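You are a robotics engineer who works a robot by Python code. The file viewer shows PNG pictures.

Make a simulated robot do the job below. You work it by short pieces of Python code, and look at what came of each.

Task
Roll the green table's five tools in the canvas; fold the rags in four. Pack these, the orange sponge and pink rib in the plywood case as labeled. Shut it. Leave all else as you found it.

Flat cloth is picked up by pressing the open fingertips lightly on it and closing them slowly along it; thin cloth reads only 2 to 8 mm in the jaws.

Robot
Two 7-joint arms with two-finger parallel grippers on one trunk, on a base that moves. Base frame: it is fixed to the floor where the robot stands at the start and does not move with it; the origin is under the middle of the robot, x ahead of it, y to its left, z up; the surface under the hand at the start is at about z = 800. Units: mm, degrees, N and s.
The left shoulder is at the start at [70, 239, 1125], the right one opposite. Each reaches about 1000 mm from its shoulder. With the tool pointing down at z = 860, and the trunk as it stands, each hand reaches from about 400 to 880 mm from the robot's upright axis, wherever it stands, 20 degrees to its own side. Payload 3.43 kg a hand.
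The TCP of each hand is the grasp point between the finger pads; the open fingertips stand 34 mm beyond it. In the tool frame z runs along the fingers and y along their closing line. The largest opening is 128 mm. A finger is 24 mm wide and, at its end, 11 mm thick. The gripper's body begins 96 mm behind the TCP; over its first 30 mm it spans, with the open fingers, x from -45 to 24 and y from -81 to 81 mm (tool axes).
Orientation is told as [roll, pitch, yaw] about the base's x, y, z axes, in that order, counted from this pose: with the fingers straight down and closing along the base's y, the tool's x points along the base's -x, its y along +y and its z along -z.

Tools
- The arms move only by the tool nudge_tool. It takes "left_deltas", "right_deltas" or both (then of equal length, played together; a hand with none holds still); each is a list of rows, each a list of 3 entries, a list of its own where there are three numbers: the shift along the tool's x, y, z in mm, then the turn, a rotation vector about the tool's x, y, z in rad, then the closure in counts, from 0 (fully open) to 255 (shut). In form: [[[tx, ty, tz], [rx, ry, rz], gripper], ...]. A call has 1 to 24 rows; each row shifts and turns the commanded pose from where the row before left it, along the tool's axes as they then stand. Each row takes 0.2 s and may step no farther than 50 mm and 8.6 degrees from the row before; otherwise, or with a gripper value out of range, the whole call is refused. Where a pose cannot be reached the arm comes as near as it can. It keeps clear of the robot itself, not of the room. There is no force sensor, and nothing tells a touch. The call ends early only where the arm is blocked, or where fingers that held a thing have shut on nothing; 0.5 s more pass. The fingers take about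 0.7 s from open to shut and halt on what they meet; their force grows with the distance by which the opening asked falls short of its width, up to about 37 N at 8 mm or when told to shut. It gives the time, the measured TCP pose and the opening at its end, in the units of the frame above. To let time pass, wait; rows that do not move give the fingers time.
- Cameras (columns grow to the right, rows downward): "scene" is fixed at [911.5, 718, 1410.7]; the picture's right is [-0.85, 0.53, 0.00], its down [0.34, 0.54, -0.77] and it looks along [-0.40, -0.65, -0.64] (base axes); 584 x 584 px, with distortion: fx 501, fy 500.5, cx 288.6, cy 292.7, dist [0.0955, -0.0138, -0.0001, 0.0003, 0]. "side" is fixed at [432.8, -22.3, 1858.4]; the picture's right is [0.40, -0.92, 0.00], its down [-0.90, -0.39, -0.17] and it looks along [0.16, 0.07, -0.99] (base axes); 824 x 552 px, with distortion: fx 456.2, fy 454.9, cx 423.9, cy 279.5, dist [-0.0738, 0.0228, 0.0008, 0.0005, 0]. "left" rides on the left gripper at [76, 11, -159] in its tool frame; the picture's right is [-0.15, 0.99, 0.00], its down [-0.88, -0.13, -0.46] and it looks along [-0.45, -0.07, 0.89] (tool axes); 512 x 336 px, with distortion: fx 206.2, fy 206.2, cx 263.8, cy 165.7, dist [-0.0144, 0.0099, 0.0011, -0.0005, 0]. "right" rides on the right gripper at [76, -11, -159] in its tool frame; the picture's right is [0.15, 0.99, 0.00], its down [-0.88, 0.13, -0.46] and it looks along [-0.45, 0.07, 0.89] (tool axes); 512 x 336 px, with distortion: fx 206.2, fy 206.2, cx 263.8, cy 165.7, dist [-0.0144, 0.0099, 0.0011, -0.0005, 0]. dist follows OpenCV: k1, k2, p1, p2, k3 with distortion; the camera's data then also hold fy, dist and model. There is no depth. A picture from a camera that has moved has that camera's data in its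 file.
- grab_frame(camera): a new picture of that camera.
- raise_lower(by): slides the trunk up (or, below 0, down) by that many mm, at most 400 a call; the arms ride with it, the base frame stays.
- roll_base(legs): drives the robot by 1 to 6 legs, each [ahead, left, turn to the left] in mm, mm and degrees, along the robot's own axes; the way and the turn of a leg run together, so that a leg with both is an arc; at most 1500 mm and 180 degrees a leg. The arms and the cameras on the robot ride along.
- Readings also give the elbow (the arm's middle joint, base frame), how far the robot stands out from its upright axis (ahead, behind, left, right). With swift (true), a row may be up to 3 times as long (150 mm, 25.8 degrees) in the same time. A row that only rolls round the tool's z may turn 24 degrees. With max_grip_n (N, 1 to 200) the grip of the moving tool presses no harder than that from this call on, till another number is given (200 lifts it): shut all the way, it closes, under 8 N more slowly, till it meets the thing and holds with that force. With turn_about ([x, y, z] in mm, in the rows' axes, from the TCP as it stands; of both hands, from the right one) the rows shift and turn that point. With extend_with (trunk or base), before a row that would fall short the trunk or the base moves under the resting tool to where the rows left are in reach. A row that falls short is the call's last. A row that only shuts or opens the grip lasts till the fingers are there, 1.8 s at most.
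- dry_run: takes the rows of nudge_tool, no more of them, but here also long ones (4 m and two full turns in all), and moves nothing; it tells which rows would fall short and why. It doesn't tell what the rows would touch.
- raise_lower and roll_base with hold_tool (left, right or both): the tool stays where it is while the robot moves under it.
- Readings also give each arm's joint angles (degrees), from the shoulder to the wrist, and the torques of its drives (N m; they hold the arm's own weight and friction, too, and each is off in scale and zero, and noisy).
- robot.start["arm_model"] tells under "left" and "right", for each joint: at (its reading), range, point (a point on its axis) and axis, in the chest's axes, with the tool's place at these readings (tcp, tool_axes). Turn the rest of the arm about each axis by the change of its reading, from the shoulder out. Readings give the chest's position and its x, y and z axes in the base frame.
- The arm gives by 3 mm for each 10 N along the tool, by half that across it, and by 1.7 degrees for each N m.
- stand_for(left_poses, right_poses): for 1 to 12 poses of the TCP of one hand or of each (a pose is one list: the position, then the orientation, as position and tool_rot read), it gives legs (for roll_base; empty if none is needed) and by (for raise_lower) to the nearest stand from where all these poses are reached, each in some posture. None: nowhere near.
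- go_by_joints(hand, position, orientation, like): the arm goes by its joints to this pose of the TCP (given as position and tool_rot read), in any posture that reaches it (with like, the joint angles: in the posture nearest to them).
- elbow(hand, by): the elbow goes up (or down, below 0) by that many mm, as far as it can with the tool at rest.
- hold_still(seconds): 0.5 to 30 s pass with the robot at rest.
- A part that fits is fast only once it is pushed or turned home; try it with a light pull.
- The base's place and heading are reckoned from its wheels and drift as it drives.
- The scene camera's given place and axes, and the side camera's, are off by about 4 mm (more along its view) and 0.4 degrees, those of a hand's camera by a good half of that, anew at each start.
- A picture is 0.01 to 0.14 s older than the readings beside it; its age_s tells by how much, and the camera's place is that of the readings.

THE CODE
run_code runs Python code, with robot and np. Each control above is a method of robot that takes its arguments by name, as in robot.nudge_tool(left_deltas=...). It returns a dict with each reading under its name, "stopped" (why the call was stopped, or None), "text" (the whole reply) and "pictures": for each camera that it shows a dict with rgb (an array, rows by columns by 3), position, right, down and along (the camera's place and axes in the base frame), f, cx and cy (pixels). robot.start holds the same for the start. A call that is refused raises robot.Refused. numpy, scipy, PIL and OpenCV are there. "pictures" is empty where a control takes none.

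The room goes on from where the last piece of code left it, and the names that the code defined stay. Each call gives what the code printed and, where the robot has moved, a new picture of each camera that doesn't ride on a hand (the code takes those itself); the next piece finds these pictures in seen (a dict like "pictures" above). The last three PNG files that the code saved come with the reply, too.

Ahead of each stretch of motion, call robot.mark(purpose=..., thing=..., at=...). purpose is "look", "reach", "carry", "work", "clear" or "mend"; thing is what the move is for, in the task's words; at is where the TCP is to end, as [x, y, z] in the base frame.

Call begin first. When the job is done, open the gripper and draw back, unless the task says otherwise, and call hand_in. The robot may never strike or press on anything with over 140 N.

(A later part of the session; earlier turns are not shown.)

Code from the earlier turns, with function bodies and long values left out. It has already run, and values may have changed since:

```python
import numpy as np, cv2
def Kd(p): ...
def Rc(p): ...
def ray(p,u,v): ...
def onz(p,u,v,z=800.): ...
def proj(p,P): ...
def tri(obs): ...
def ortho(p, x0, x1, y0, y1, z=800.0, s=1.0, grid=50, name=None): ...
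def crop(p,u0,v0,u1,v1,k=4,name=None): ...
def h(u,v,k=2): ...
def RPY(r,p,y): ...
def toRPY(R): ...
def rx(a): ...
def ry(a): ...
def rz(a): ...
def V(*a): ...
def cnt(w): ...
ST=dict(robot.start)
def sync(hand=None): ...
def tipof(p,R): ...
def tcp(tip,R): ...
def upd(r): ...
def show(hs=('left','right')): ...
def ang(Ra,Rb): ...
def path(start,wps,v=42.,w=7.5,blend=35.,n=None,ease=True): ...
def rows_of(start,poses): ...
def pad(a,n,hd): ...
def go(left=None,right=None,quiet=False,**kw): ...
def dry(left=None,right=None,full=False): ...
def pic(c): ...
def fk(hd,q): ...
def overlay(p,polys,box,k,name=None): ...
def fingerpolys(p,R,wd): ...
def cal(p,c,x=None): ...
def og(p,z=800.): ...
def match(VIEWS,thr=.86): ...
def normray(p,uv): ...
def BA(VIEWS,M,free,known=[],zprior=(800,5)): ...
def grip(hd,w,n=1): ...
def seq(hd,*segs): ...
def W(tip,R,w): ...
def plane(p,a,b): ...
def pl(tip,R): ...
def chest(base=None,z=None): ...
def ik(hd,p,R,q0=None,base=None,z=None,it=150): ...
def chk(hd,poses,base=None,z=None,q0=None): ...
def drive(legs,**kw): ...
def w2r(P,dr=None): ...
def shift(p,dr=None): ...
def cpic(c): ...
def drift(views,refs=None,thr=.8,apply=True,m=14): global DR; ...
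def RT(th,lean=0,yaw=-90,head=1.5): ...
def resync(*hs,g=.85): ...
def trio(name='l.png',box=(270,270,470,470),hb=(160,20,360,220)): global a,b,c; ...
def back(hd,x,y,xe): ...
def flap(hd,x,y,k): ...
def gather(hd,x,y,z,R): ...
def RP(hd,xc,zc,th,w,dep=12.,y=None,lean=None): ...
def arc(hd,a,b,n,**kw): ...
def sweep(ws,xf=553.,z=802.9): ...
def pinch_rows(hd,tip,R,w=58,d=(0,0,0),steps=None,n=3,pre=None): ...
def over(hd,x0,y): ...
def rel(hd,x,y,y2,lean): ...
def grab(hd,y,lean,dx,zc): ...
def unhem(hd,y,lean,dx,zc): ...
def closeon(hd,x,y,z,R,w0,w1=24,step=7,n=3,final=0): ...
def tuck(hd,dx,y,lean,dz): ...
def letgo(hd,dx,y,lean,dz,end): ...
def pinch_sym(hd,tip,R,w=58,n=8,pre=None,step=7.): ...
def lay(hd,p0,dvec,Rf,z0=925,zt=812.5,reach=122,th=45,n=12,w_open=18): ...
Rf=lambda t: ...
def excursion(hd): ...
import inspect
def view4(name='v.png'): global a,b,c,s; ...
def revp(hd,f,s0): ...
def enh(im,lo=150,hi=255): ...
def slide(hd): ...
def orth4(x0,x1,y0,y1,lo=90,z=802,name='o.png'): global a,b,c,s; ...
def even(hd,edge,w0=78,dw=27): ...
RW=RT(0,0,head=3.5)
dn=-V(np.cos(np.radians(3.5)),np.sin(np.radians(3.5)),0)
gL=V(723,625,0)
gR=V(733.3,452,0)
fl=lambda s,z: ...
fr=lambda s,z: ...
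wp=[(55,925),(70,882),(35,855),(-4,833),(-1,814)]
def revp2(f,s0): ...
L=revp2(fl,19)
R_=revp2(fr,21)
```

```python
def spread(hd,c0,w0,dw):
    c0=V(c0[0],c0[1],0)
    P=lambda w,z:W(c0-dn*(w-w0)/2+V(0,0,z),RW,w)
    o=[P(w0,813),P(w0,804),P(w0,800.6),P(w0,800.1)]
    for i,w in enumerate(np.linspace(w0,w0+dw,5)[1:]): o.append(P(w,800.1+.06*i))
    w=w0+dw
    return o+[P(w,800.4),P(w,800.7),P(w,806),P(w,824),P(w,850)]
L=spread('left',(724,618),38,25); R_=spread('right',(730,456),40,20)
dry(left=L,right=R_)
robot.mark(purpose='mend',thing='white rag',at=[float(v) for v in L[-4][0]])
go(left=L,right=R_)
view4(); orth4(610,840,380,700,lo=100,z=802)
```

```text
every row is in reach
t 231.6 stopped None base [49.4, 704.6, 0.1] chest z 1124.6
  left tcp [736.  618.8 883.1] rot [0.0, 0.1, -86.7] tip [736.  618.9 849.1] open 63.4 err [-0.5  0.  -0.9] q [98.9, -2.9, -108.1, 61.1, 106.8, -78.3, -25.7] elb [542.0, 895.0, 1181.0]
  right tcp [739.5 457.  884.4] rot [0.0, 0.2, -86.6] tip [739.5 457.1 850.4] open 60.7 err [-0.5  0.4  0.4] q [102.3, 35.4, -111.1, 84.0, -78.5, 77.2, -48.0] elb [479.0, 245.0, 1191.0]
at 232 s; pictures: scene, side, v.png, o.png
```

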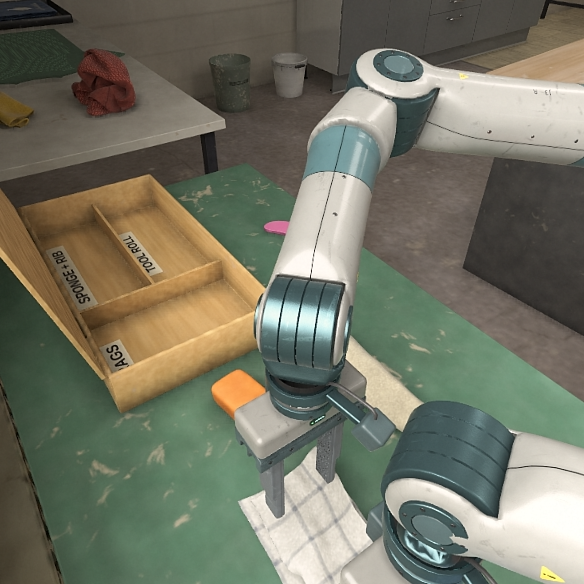

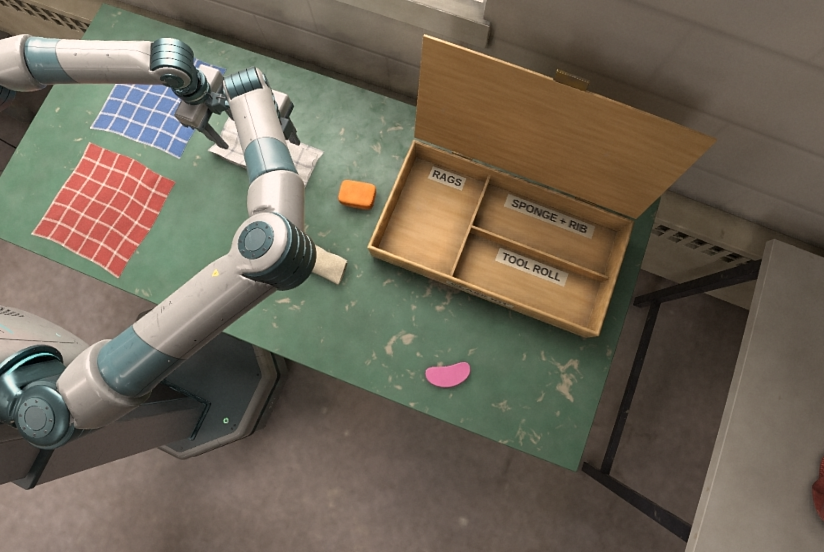

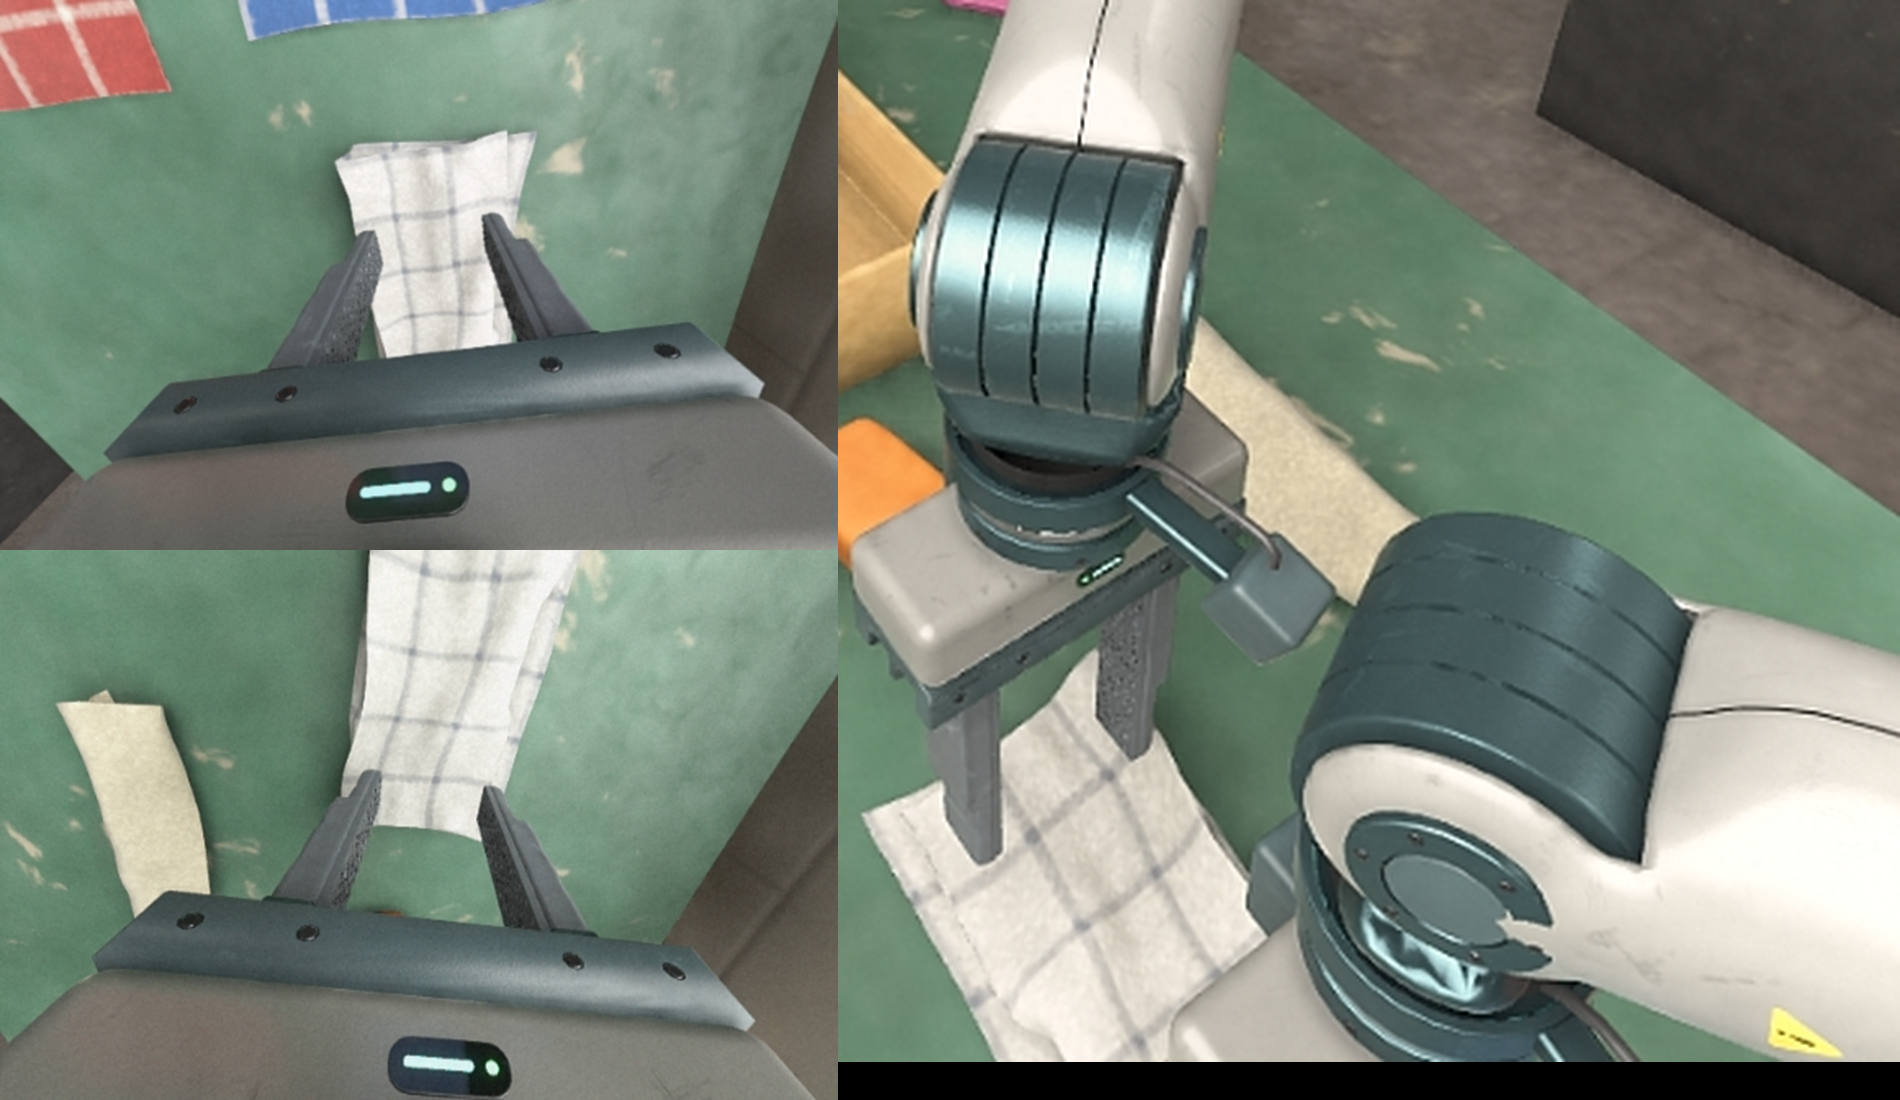

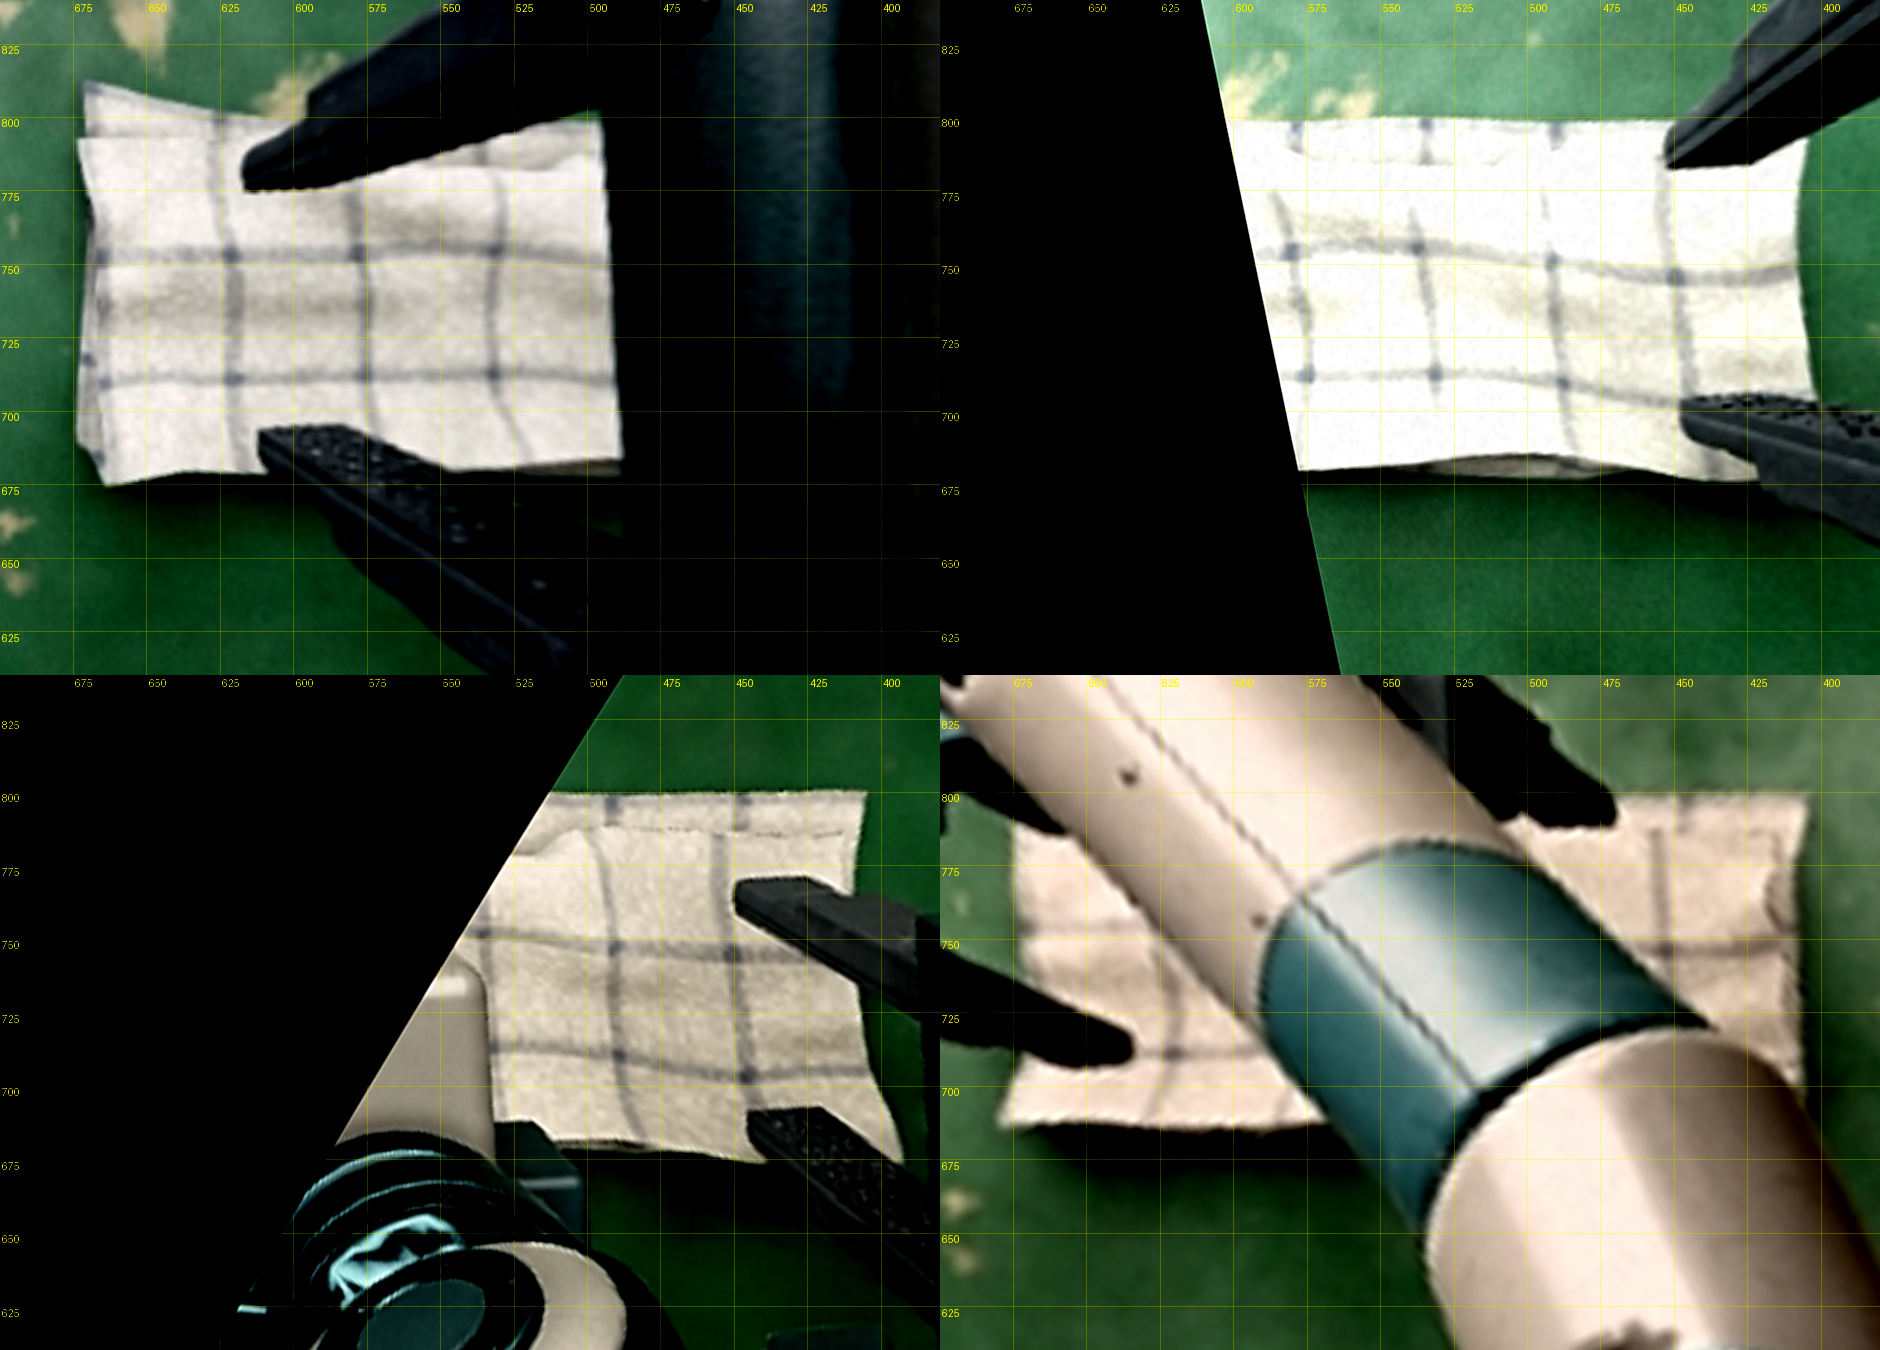

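```python
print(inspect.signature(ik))
RN=RT(14,0,yaw=0,head=0); RF=RT(0,0,yaw=-180,head=0)
pN=V(696,536,802.5); pF=V(799,536,799)
q=chk('left',[(pN,RN),(pN+V(0,0,125),RN)])
q=chk('right',[(pF,RF),(pF+V(0,0,125),RF)])
L=seq('left',('p',[W(V(690,600,865),RT(10,0,yaw=-35,head=0),44),W(pN+V(0,0,40),RN,40),W(pN,RN,40)],dict(n=20)))
R_=seq('right',('p',[W(V(790,470,865),RT(0,0,yaw=-145,head=0),44),W(pF+V(0,0,40),RF,40),W(pF,RF,40)],dict(n=20)))
r=dry(left=L,right=R_)
print(r['text'])
for d in (90,):
    M=rz(-d); c0=V(747,536,0)
    for hd,p,R in (('left',pN,RN),('right',pF,RF)):
        pp=c0+M@(p-c0); 
        chk(hd,[(pp+V(0,0,125),M@R),(pp+V(-110,0,12),ry(-42)@M@R)])
```

```text
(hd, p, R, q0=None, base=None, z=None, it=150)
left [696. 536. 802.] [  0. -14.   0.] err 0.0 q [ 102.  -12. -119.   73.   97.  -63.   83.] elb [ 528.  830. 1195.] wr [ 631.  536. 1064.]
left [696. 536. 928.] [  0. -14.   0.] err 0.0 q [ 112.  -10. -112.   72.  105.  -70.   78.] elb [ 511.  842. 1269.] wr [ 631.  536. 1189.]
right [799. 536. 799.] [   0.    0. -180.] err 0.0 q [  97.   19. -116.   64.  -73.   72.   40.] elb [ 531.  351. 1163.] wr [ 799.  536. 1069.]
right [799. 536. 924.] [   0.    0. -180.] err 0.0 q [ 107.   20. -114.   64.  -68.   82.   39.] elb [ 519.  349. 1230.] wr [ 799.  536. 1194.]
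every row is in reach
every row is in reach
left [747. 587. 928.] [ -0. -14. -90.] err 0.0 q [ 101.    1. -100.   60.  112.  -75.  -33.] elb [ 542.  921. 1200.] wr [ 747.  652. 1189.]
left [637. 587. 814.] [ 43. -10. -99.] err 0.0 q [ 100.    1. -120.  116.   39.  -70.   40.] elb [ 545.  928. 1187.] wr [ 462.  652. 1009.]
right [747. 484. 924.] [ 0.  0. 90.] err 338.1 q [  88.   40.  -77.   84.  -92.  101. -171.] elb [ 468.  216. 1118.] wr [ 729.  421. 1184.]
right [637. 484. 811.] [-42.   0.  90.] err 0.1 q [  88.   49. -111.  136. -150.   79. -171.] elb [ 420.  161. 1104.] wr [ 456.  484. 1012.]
at 232 s; pictures: scene, side
```

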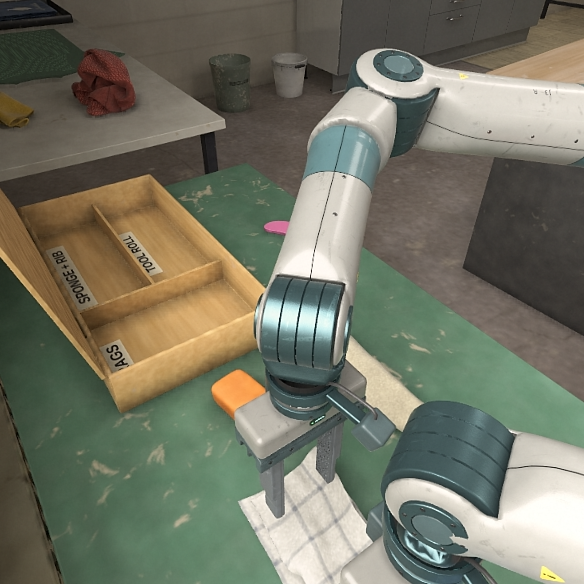

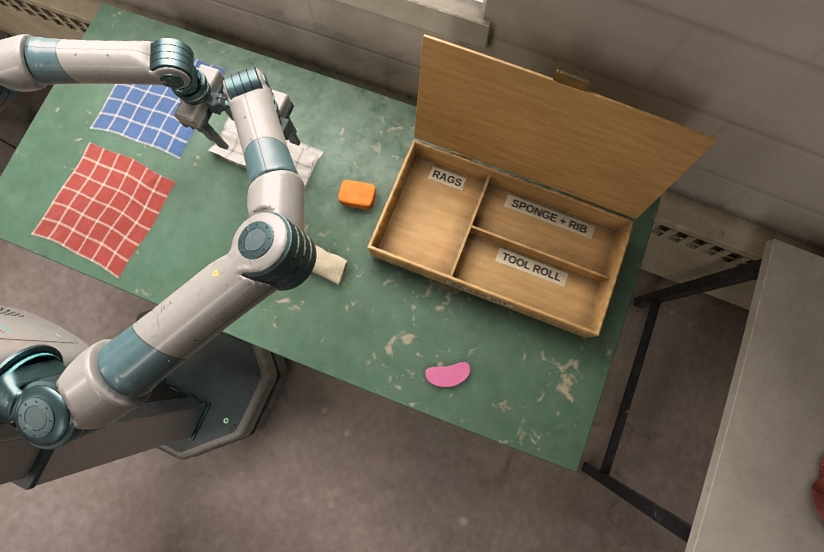

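```python
from scipy.spatial.distance import cdist
def body(hd,p,R,w,q):
    q,e,pts=ik(hd,p,R,q)
    el,wr=pts[3],pts[5]; S=[]
    for t in np.linspace(0,1,12): S.append((*(el+(wr-el)*t),58-8*t))
    S.append((*wr,60))
    for z in np.linspace(-160,-215,4): S.append((*(p+R@V(0,0,z)),44))
    for x in(-33,12):
        for y in np.linspace(-70,70,9):
            for z in(-108,-135): S.append((*(p+R@V(x,y,z)),13))
    S.append((*(p+R@V(80,11 if hd=='left' else -11,-165)),28)); S.append((*(p+R@V(55,0,-175)),14))
    for sg in(-1,1):
        for z in np.linspace(-90,24,7): S.append((*(p+R@V(0,sg*(w/2+7),z)),13))
    return np.array(S),q,e
def clear(L,R_,step=2,verbose=True):
    n=max(len(L),len(R_)); L=pad(L,n,'left'); R_=pad(R_,n,'right')
    ql=np.array(ST['left_joint angles'],float); qr=np.array(ST['right_joint angles'],float); out=[]
    for i in list(range(0,n,step))+[n-1]:
        A,ql,el=body('left',*L[i],ql); B,qr,er=body('right',*R_[i],qr)
        D=cdist(A[:,:3],B[:,:3])-A[:,3:]-B[:,3]; j=np.unravel_index(D.argmin(),D.shape)
        out.append((i,round(D.min()),int(j[0]),int(j[1]),round(max(el,er),1)))
    if verbose: print(out); print('q',ql.round(0),qr.round(0))
    return out
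RN=RT(24,0,yaw=0,head=0); RF=RT(0,0,yaw=-180,head=0)
pN=V(699,536,804.9); pF=V(800,536,799)
L=seq('left',('p',[W(V(700,600,862),RT(14,0,yaw=-40,head=0),50),W(pN+V(-3,0,32),RN,40)],dict(n=15)))
R_=seq('right',('p',[W(V(785,480,860),RT(0,0,yaw=-135,head=0),50),W(pF+V(0,0,34),RF,40)],dict(n=15)))
clear(L+[W(pN,RN,40),W(pN+V(0,0,125),RN,0)],R_+[W(pF,RF,40),W(pF+V(0,0,125),RF,0)],1)
dry(left=L,right=R_)
```

```text
[(0, 9, 13, 53, 0.0), (1, 8, 13, 53, 0.0), (2, 16, 30, 53, 0.0), (3, 24, 32, 53, 0.0), (4, 33, 21, 35, 0.0), (5, 31, 23, 35, 0.0), (6, 35, 25, 35, 0.0), (7, 32, 21, 17, 0.0), (8, 24, 23, 17, 0.0), (9, 22, 25, 17, 0.0), (10, 26, 27, 17, 0.0), (11, 37, 29, 17, 0.0), (12, 29, 12, 6, 0.0), (13, 24, 12, 6, 0.1), (14, 22, 12, 5, 0.0), (15, 22, 12, 6, 0.0), (16, 8, 12, 5, 0.0), (16, 8, 12, 5, 0.0)]
q [ 114.   -9. -113.   81.   94.  -67.   90.] [ 107.   20. -114.   63.  -67.   82.   38.]
every row is in reach
at 232 s; pictures: scene, side
```

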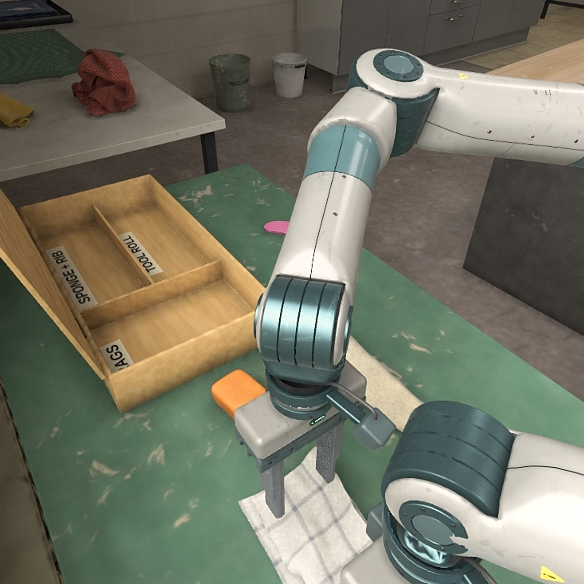

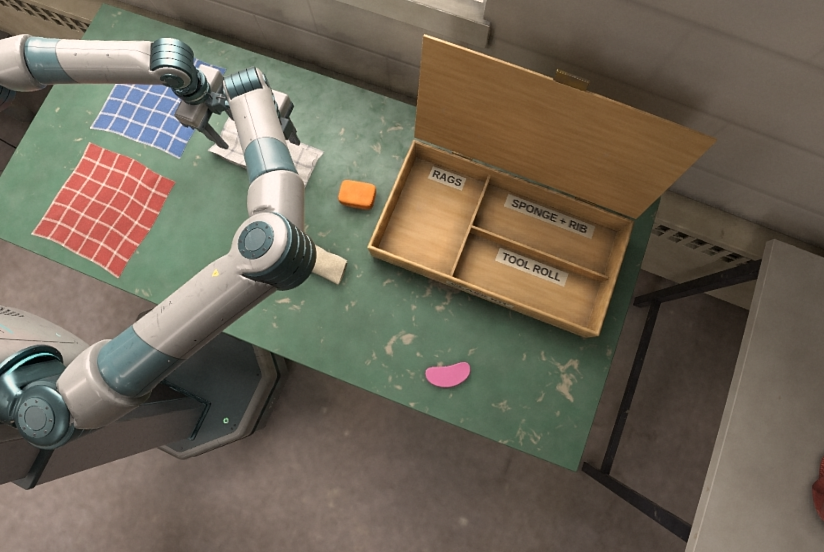

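```python
robot.mark(purpose='reach',thing='white rag',at=[float(v) for v in W(pN,RN,40)[0]])
go(left=L,right=R_)
view4(); orth4(640,870,380,700,lo=100,z=802)
```

```text
t 235.0 stopped None base [49.4, 704.6, 0.1] chest z 1126.5
  left tcp [681.5 536.2 867.8] rot [0.3, -23.9, -0.1] tip [695.3 536.4 836.7] open 40.3 err [-0.7  0.2 -0.2] q [107.4, -11.5, -119.1, 83.0, 86.2, -61.9, 97.2] elb [519.0, 834.0, 1236.0]
  right tcp [800.2 536.1 867.3] rot [0.2, -0.2, -179.9] tip [800.1 536.  833.3] open 41.6 err [0.2 0.1 0.3] q [101.2, 19.6, -117.6, 65.4, -70.1, 73.7, 40.1] elb [527.0, 352.0, 1192.0]
at 235 s; pictures: scene, side, v.png, o.png
```

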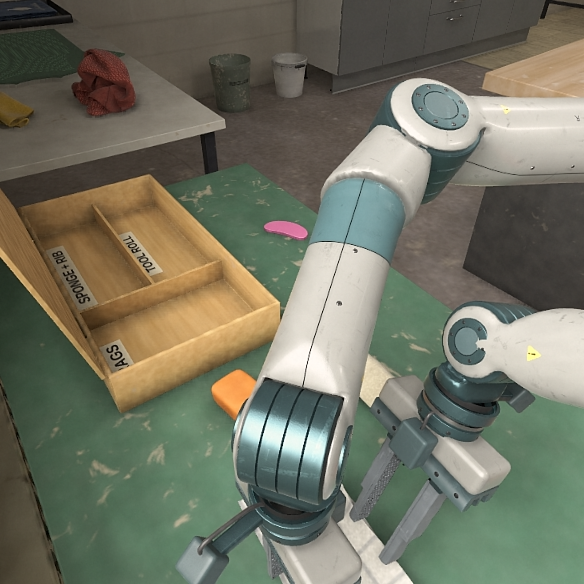

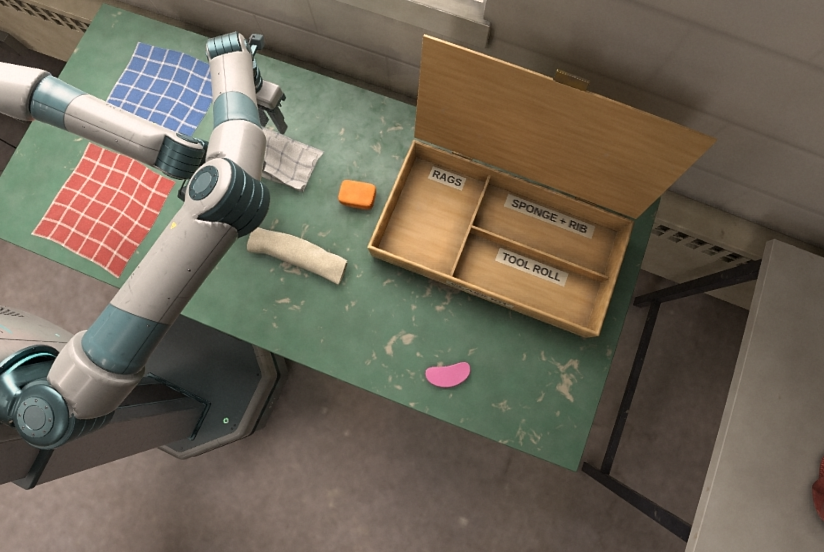

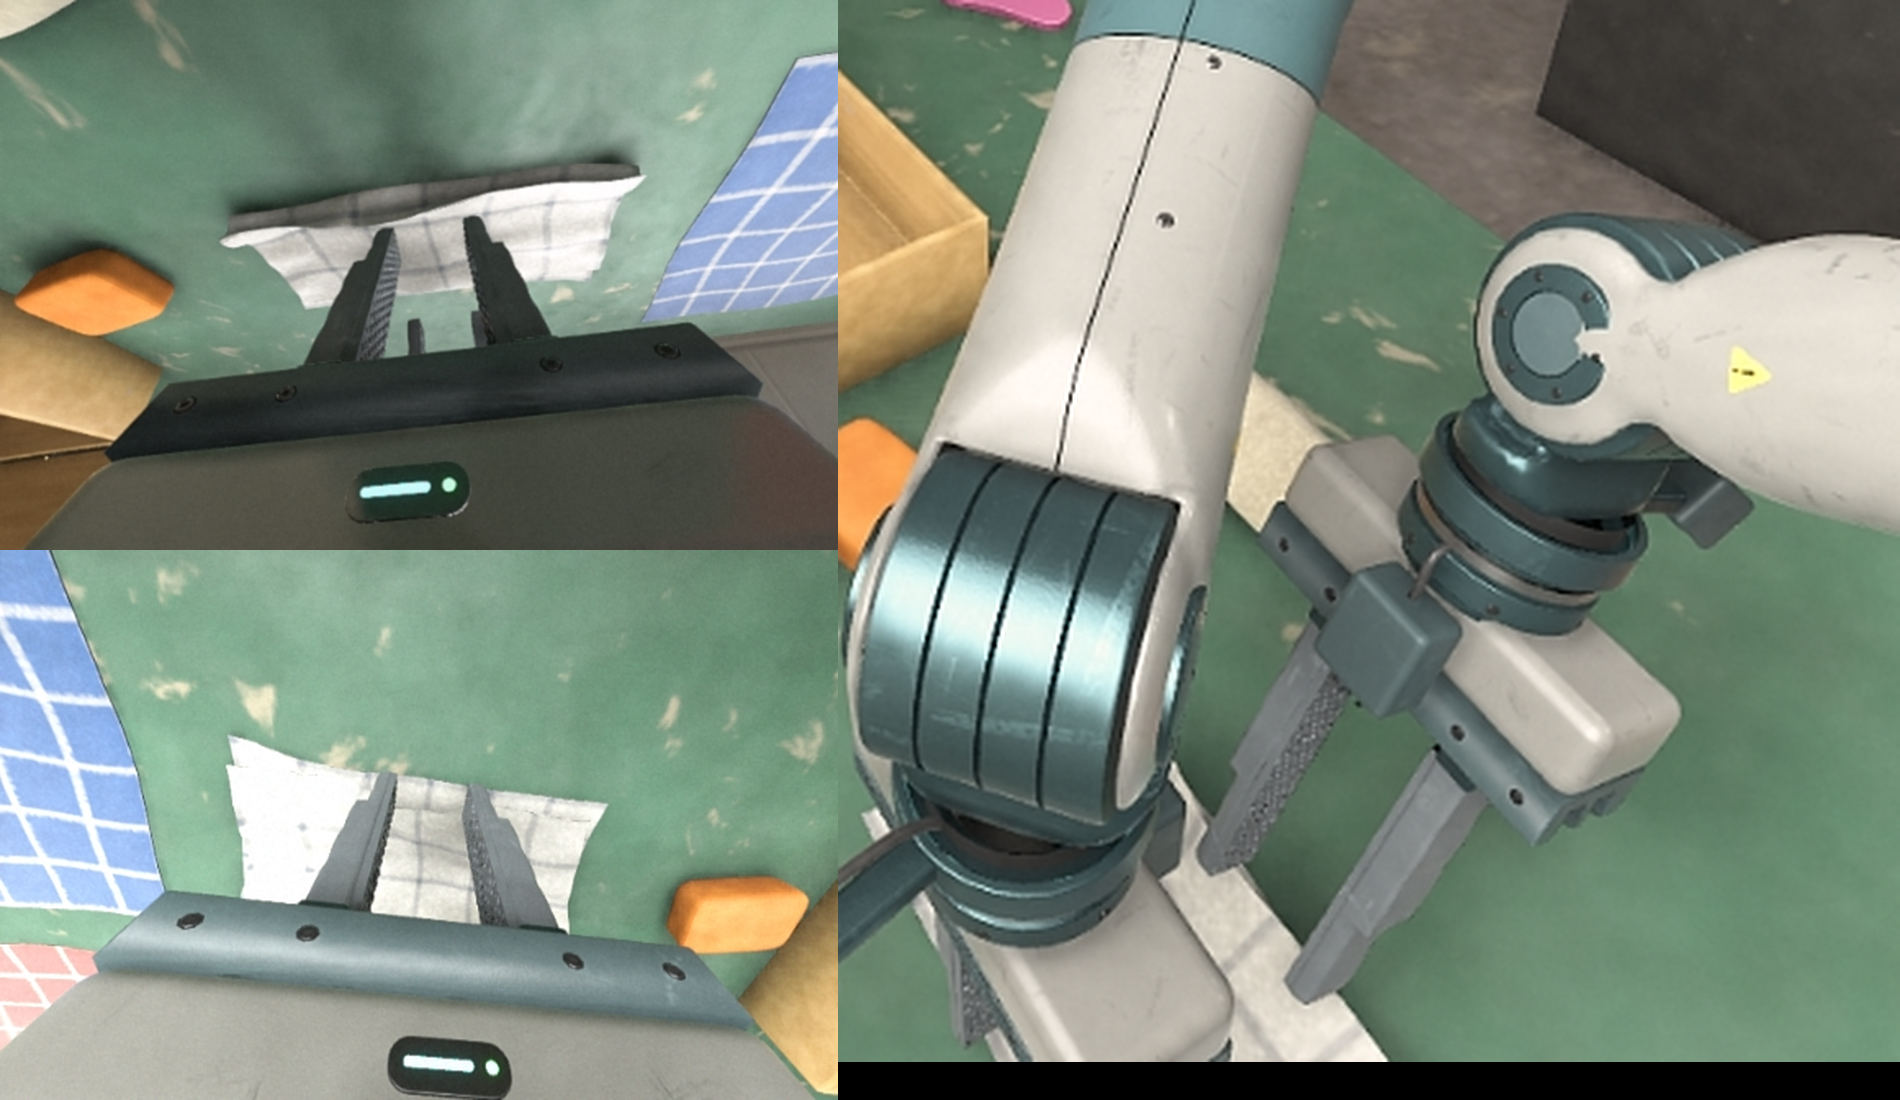

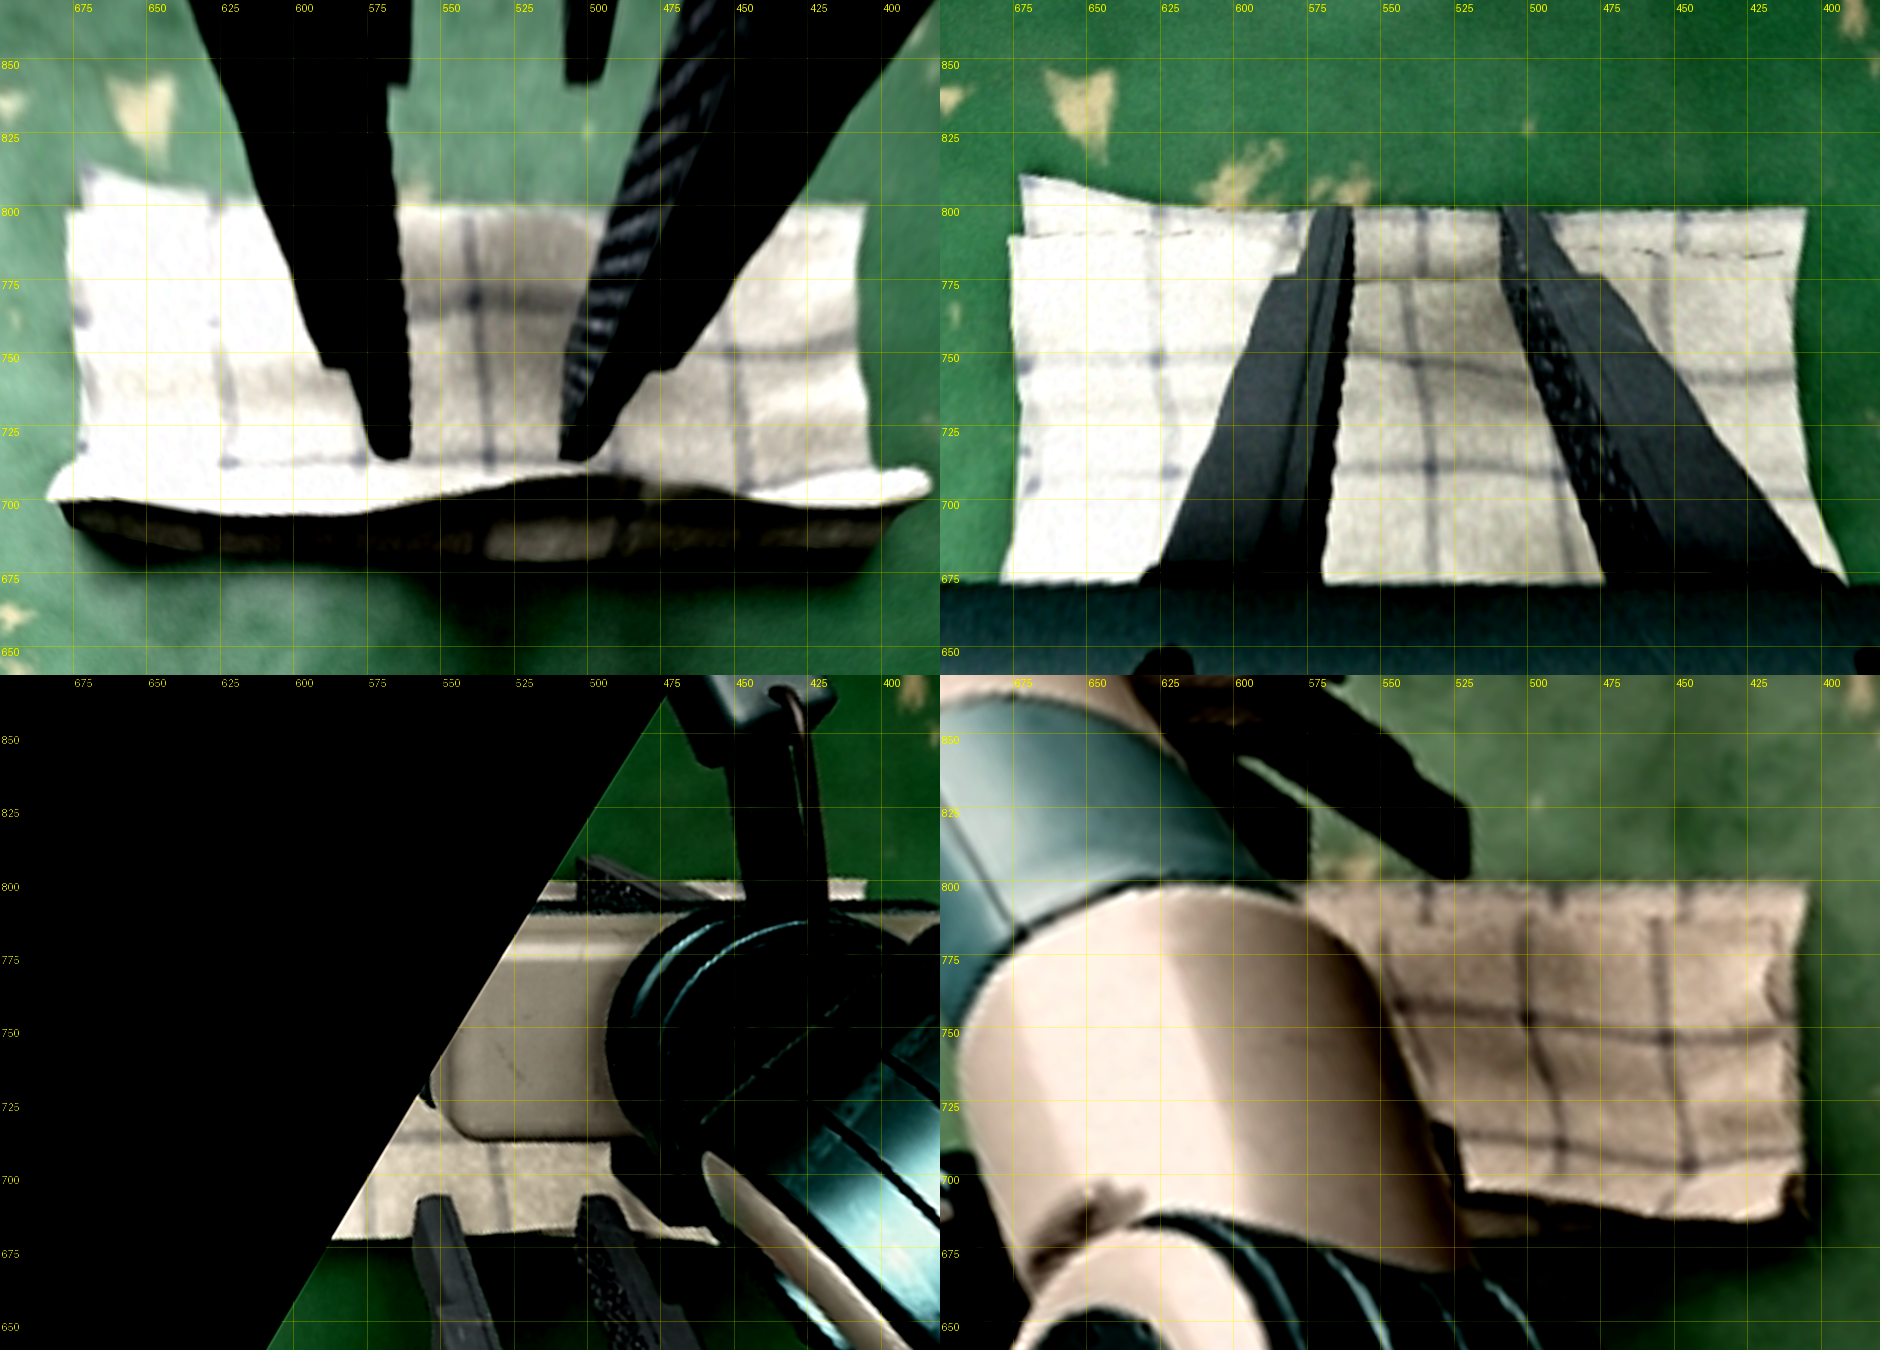

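```python
pN=V(704,535.5,804.7); pF=V(798,537,799)
L=pinch_sym('left',pN,RN,40,n=5,pre=[W(pN+V(0,0,16),RN,40)],step=6.)
R_=pinch_sym('right',pF,RF,40,n=5,pre=[W(pF+V(0,0,16),RF,40)],step=6.)
robot.mark(purpose='reach',thing='white rag',at=[float(v) for v in L[-1][0]])
go(left=L,right=R_)
view4()
```

```text
t 243.5 stopped None base [49.4, 704.6, 0.1] chest z 1124.6
  left tcp [688.8 536.1 837.9] rot [-0.2, -24.3, 0.2] tip [702.8 536.  806.9] open 2.9 err [-1.4  0.6  2.1] q [102.7, -11.0, -118.2, 81.2, 81.4, -62.8, 97.5] elb [527.0, 837.0, 1201.0]
  right tcp [797.8 537.6 836. ] rot [0.2, 0.3, 179.8] tip [798.  537.5 802. ] open 2.3 err [-0.2  0.6  3. ] q [99.0, 19.6, -118.2, 65.9, -71.7, 71.0, 41.4] elb [529.0, 352.0, 1175.0]
at 244 s; pictures: scene, side, v.png
```

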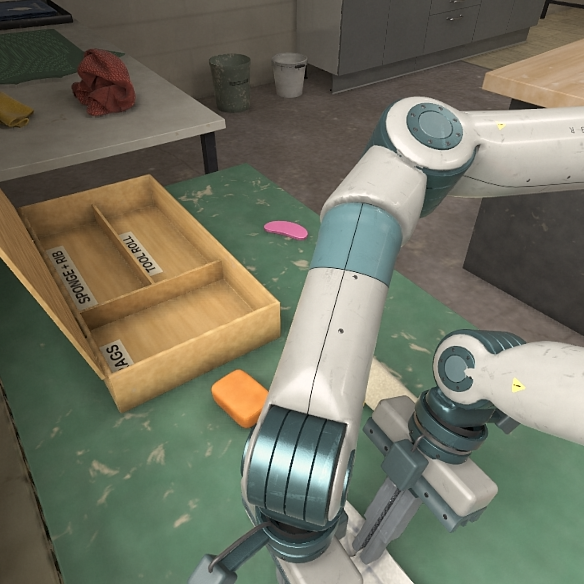

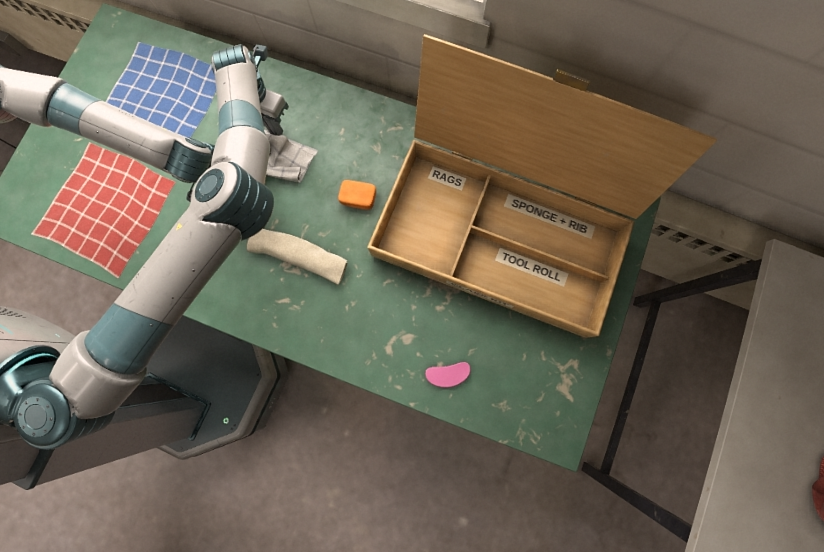

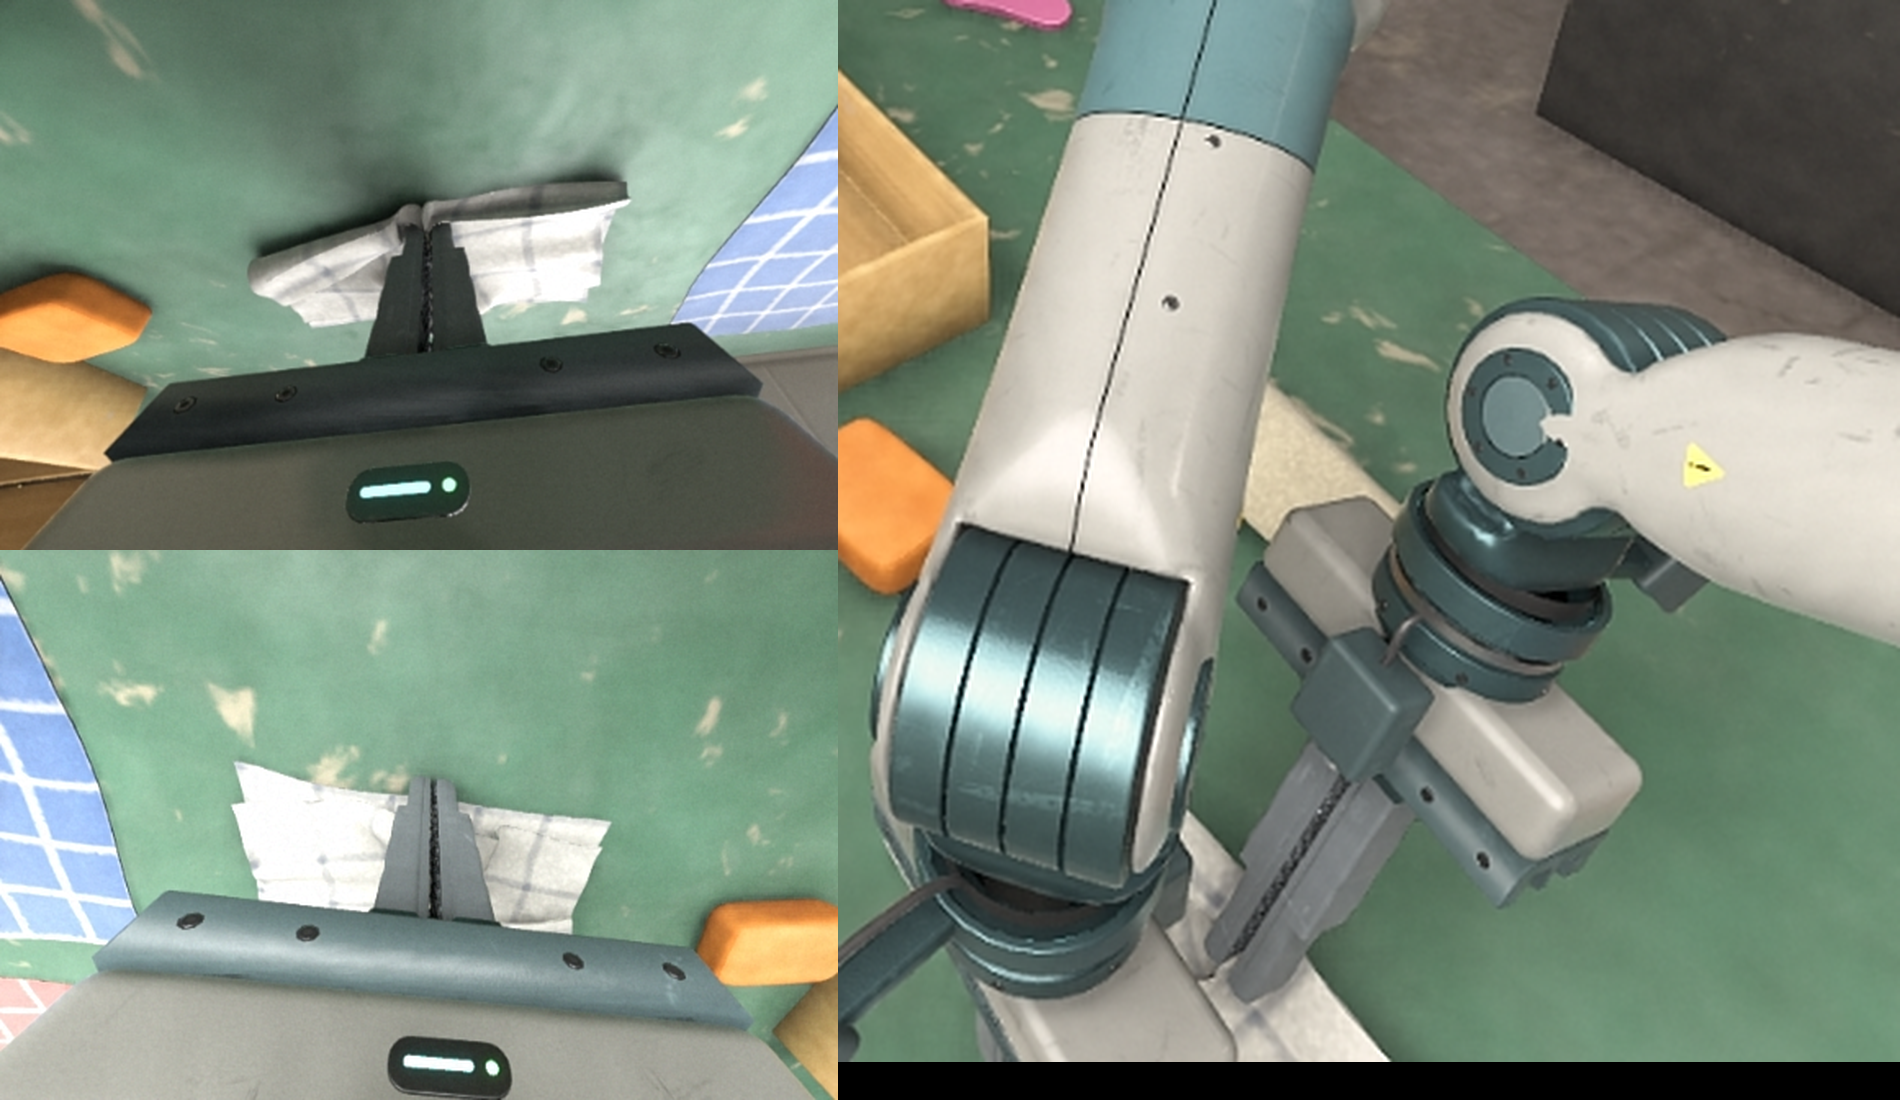

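```python
def pair(c,ang,z,th=0.,w=0):
    """both hands as a rigid pair: centre c, turned by ang about z, tips at height z, tilted th toward the robot about the crease"""
    out=[]
    for hd in('left','right'):
        off,R=PAIR[hd]; M=ry(-th)@rz(ang)
        out.append(W(V(c[0],c[1],z)+M@off,M@R,w))
    return out
def pairpath(wps,n,blend=20):
    P=[pair(*w) for w in wps]
    # dense chain so that both hands share one timing
    keys=np.array([[w[0][0],w[0][1],w[1],w[2],w[3] if len(w)>3 else 0.] for w in wps],float)
    d=np.diff(keys,axis=0); seg=np.maximum(np.linalg.norm(d[:,[0,1,3]],axis=1)/30,np.maximum(abs(d[:,2]),abs(d[:,4]))/7.5)
    s_=np.r_[0,np.cumsum(seg)]; wt=np.ones(n); wt[0]=.45; wt[1]=.85; wt[-2]=.7; wt[-1]=.3
    ts=np.cumsum(wt)/wt.sum()*s_[-1]
    f=lambda t:np.array([np.interp(np.clip(t,0,s_[-1]),s_,keys[:,j]) for j in range(5)])
    L=[];R=[]
    for t in ts:
        h_=min(.7,t,s_[-1]-t); k=np.mean([f(t+u) for u in np.linspace(-h_,h_,7)],axis=0)
        l,r=pair(k[:2],k[2],k[3],k[4]); L.append(l); R.append(r)
    return L,R
c0=V(751,536.2,0)
PAIR={'left':(V(-48,-.7,3),RN),'right':(V(48,.8,0),RF)}
L,R_=pairpath([(c0,0,800),(c0,0,850),(c0,-3,895),(c0,-25,925),(c0,-90,935)],n=20)
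clear(L,R_); dry(left=L,right=R_)
robot.mark(purpose='work',thing='white rag',at=[float(v) for v in L[-1][0]])
go(left=L,right=R_)
view4()
```

```text
[(0, 19, 12, 6, 0.0), (2, 15, 12, 6, 0.0), (4, 23, 12, 6, 0.0), (6, 48, 12, 7, 0.0), (8, 65, 21, 29, 0.0), (10, 65, 33, 17, 0.1), (12, 65, 23, 27, 0.1), (14, 65, 33, 17, 0.0), (16, 65, 25, 25, 0.0), (18, 65, 17, 33, 0.0), (19, 65, 17, 33, 0.0)]
q [ 98.   7. -95.  65. 112. -69. -35.] [ 117.   26. -127.   78.  -60.   73.  129.]
every row is in reach
t 248.0 stopped None base [49.4, 704.6, 0.2] chest z 1125.3
  left tcp [749.  598.2 968. ] rot [-0.2, -23.9, -89.8] tip [748.9 584.4 936.9] open 2.9 err [-1.3  0.2 -1.1] q [97.2, 7.1, -92.9, 66.7, 109.9, -70.4, -32.5] elb [545.0, 968.0, 1178.0]
  right tcp [751.5 489.  969.3] rot [0.1, -0.2, 89.9] tip [751.4 489.1 935.3] open 2.3 err [-0.3  0.8  0.3] q [116.2, 27.5, -124.3, 79.4, -62.5, 74.7, 131.1] elb [479.0, 295.0, 1282.0]
at 249 s; pictures: scene, side, v.png
```

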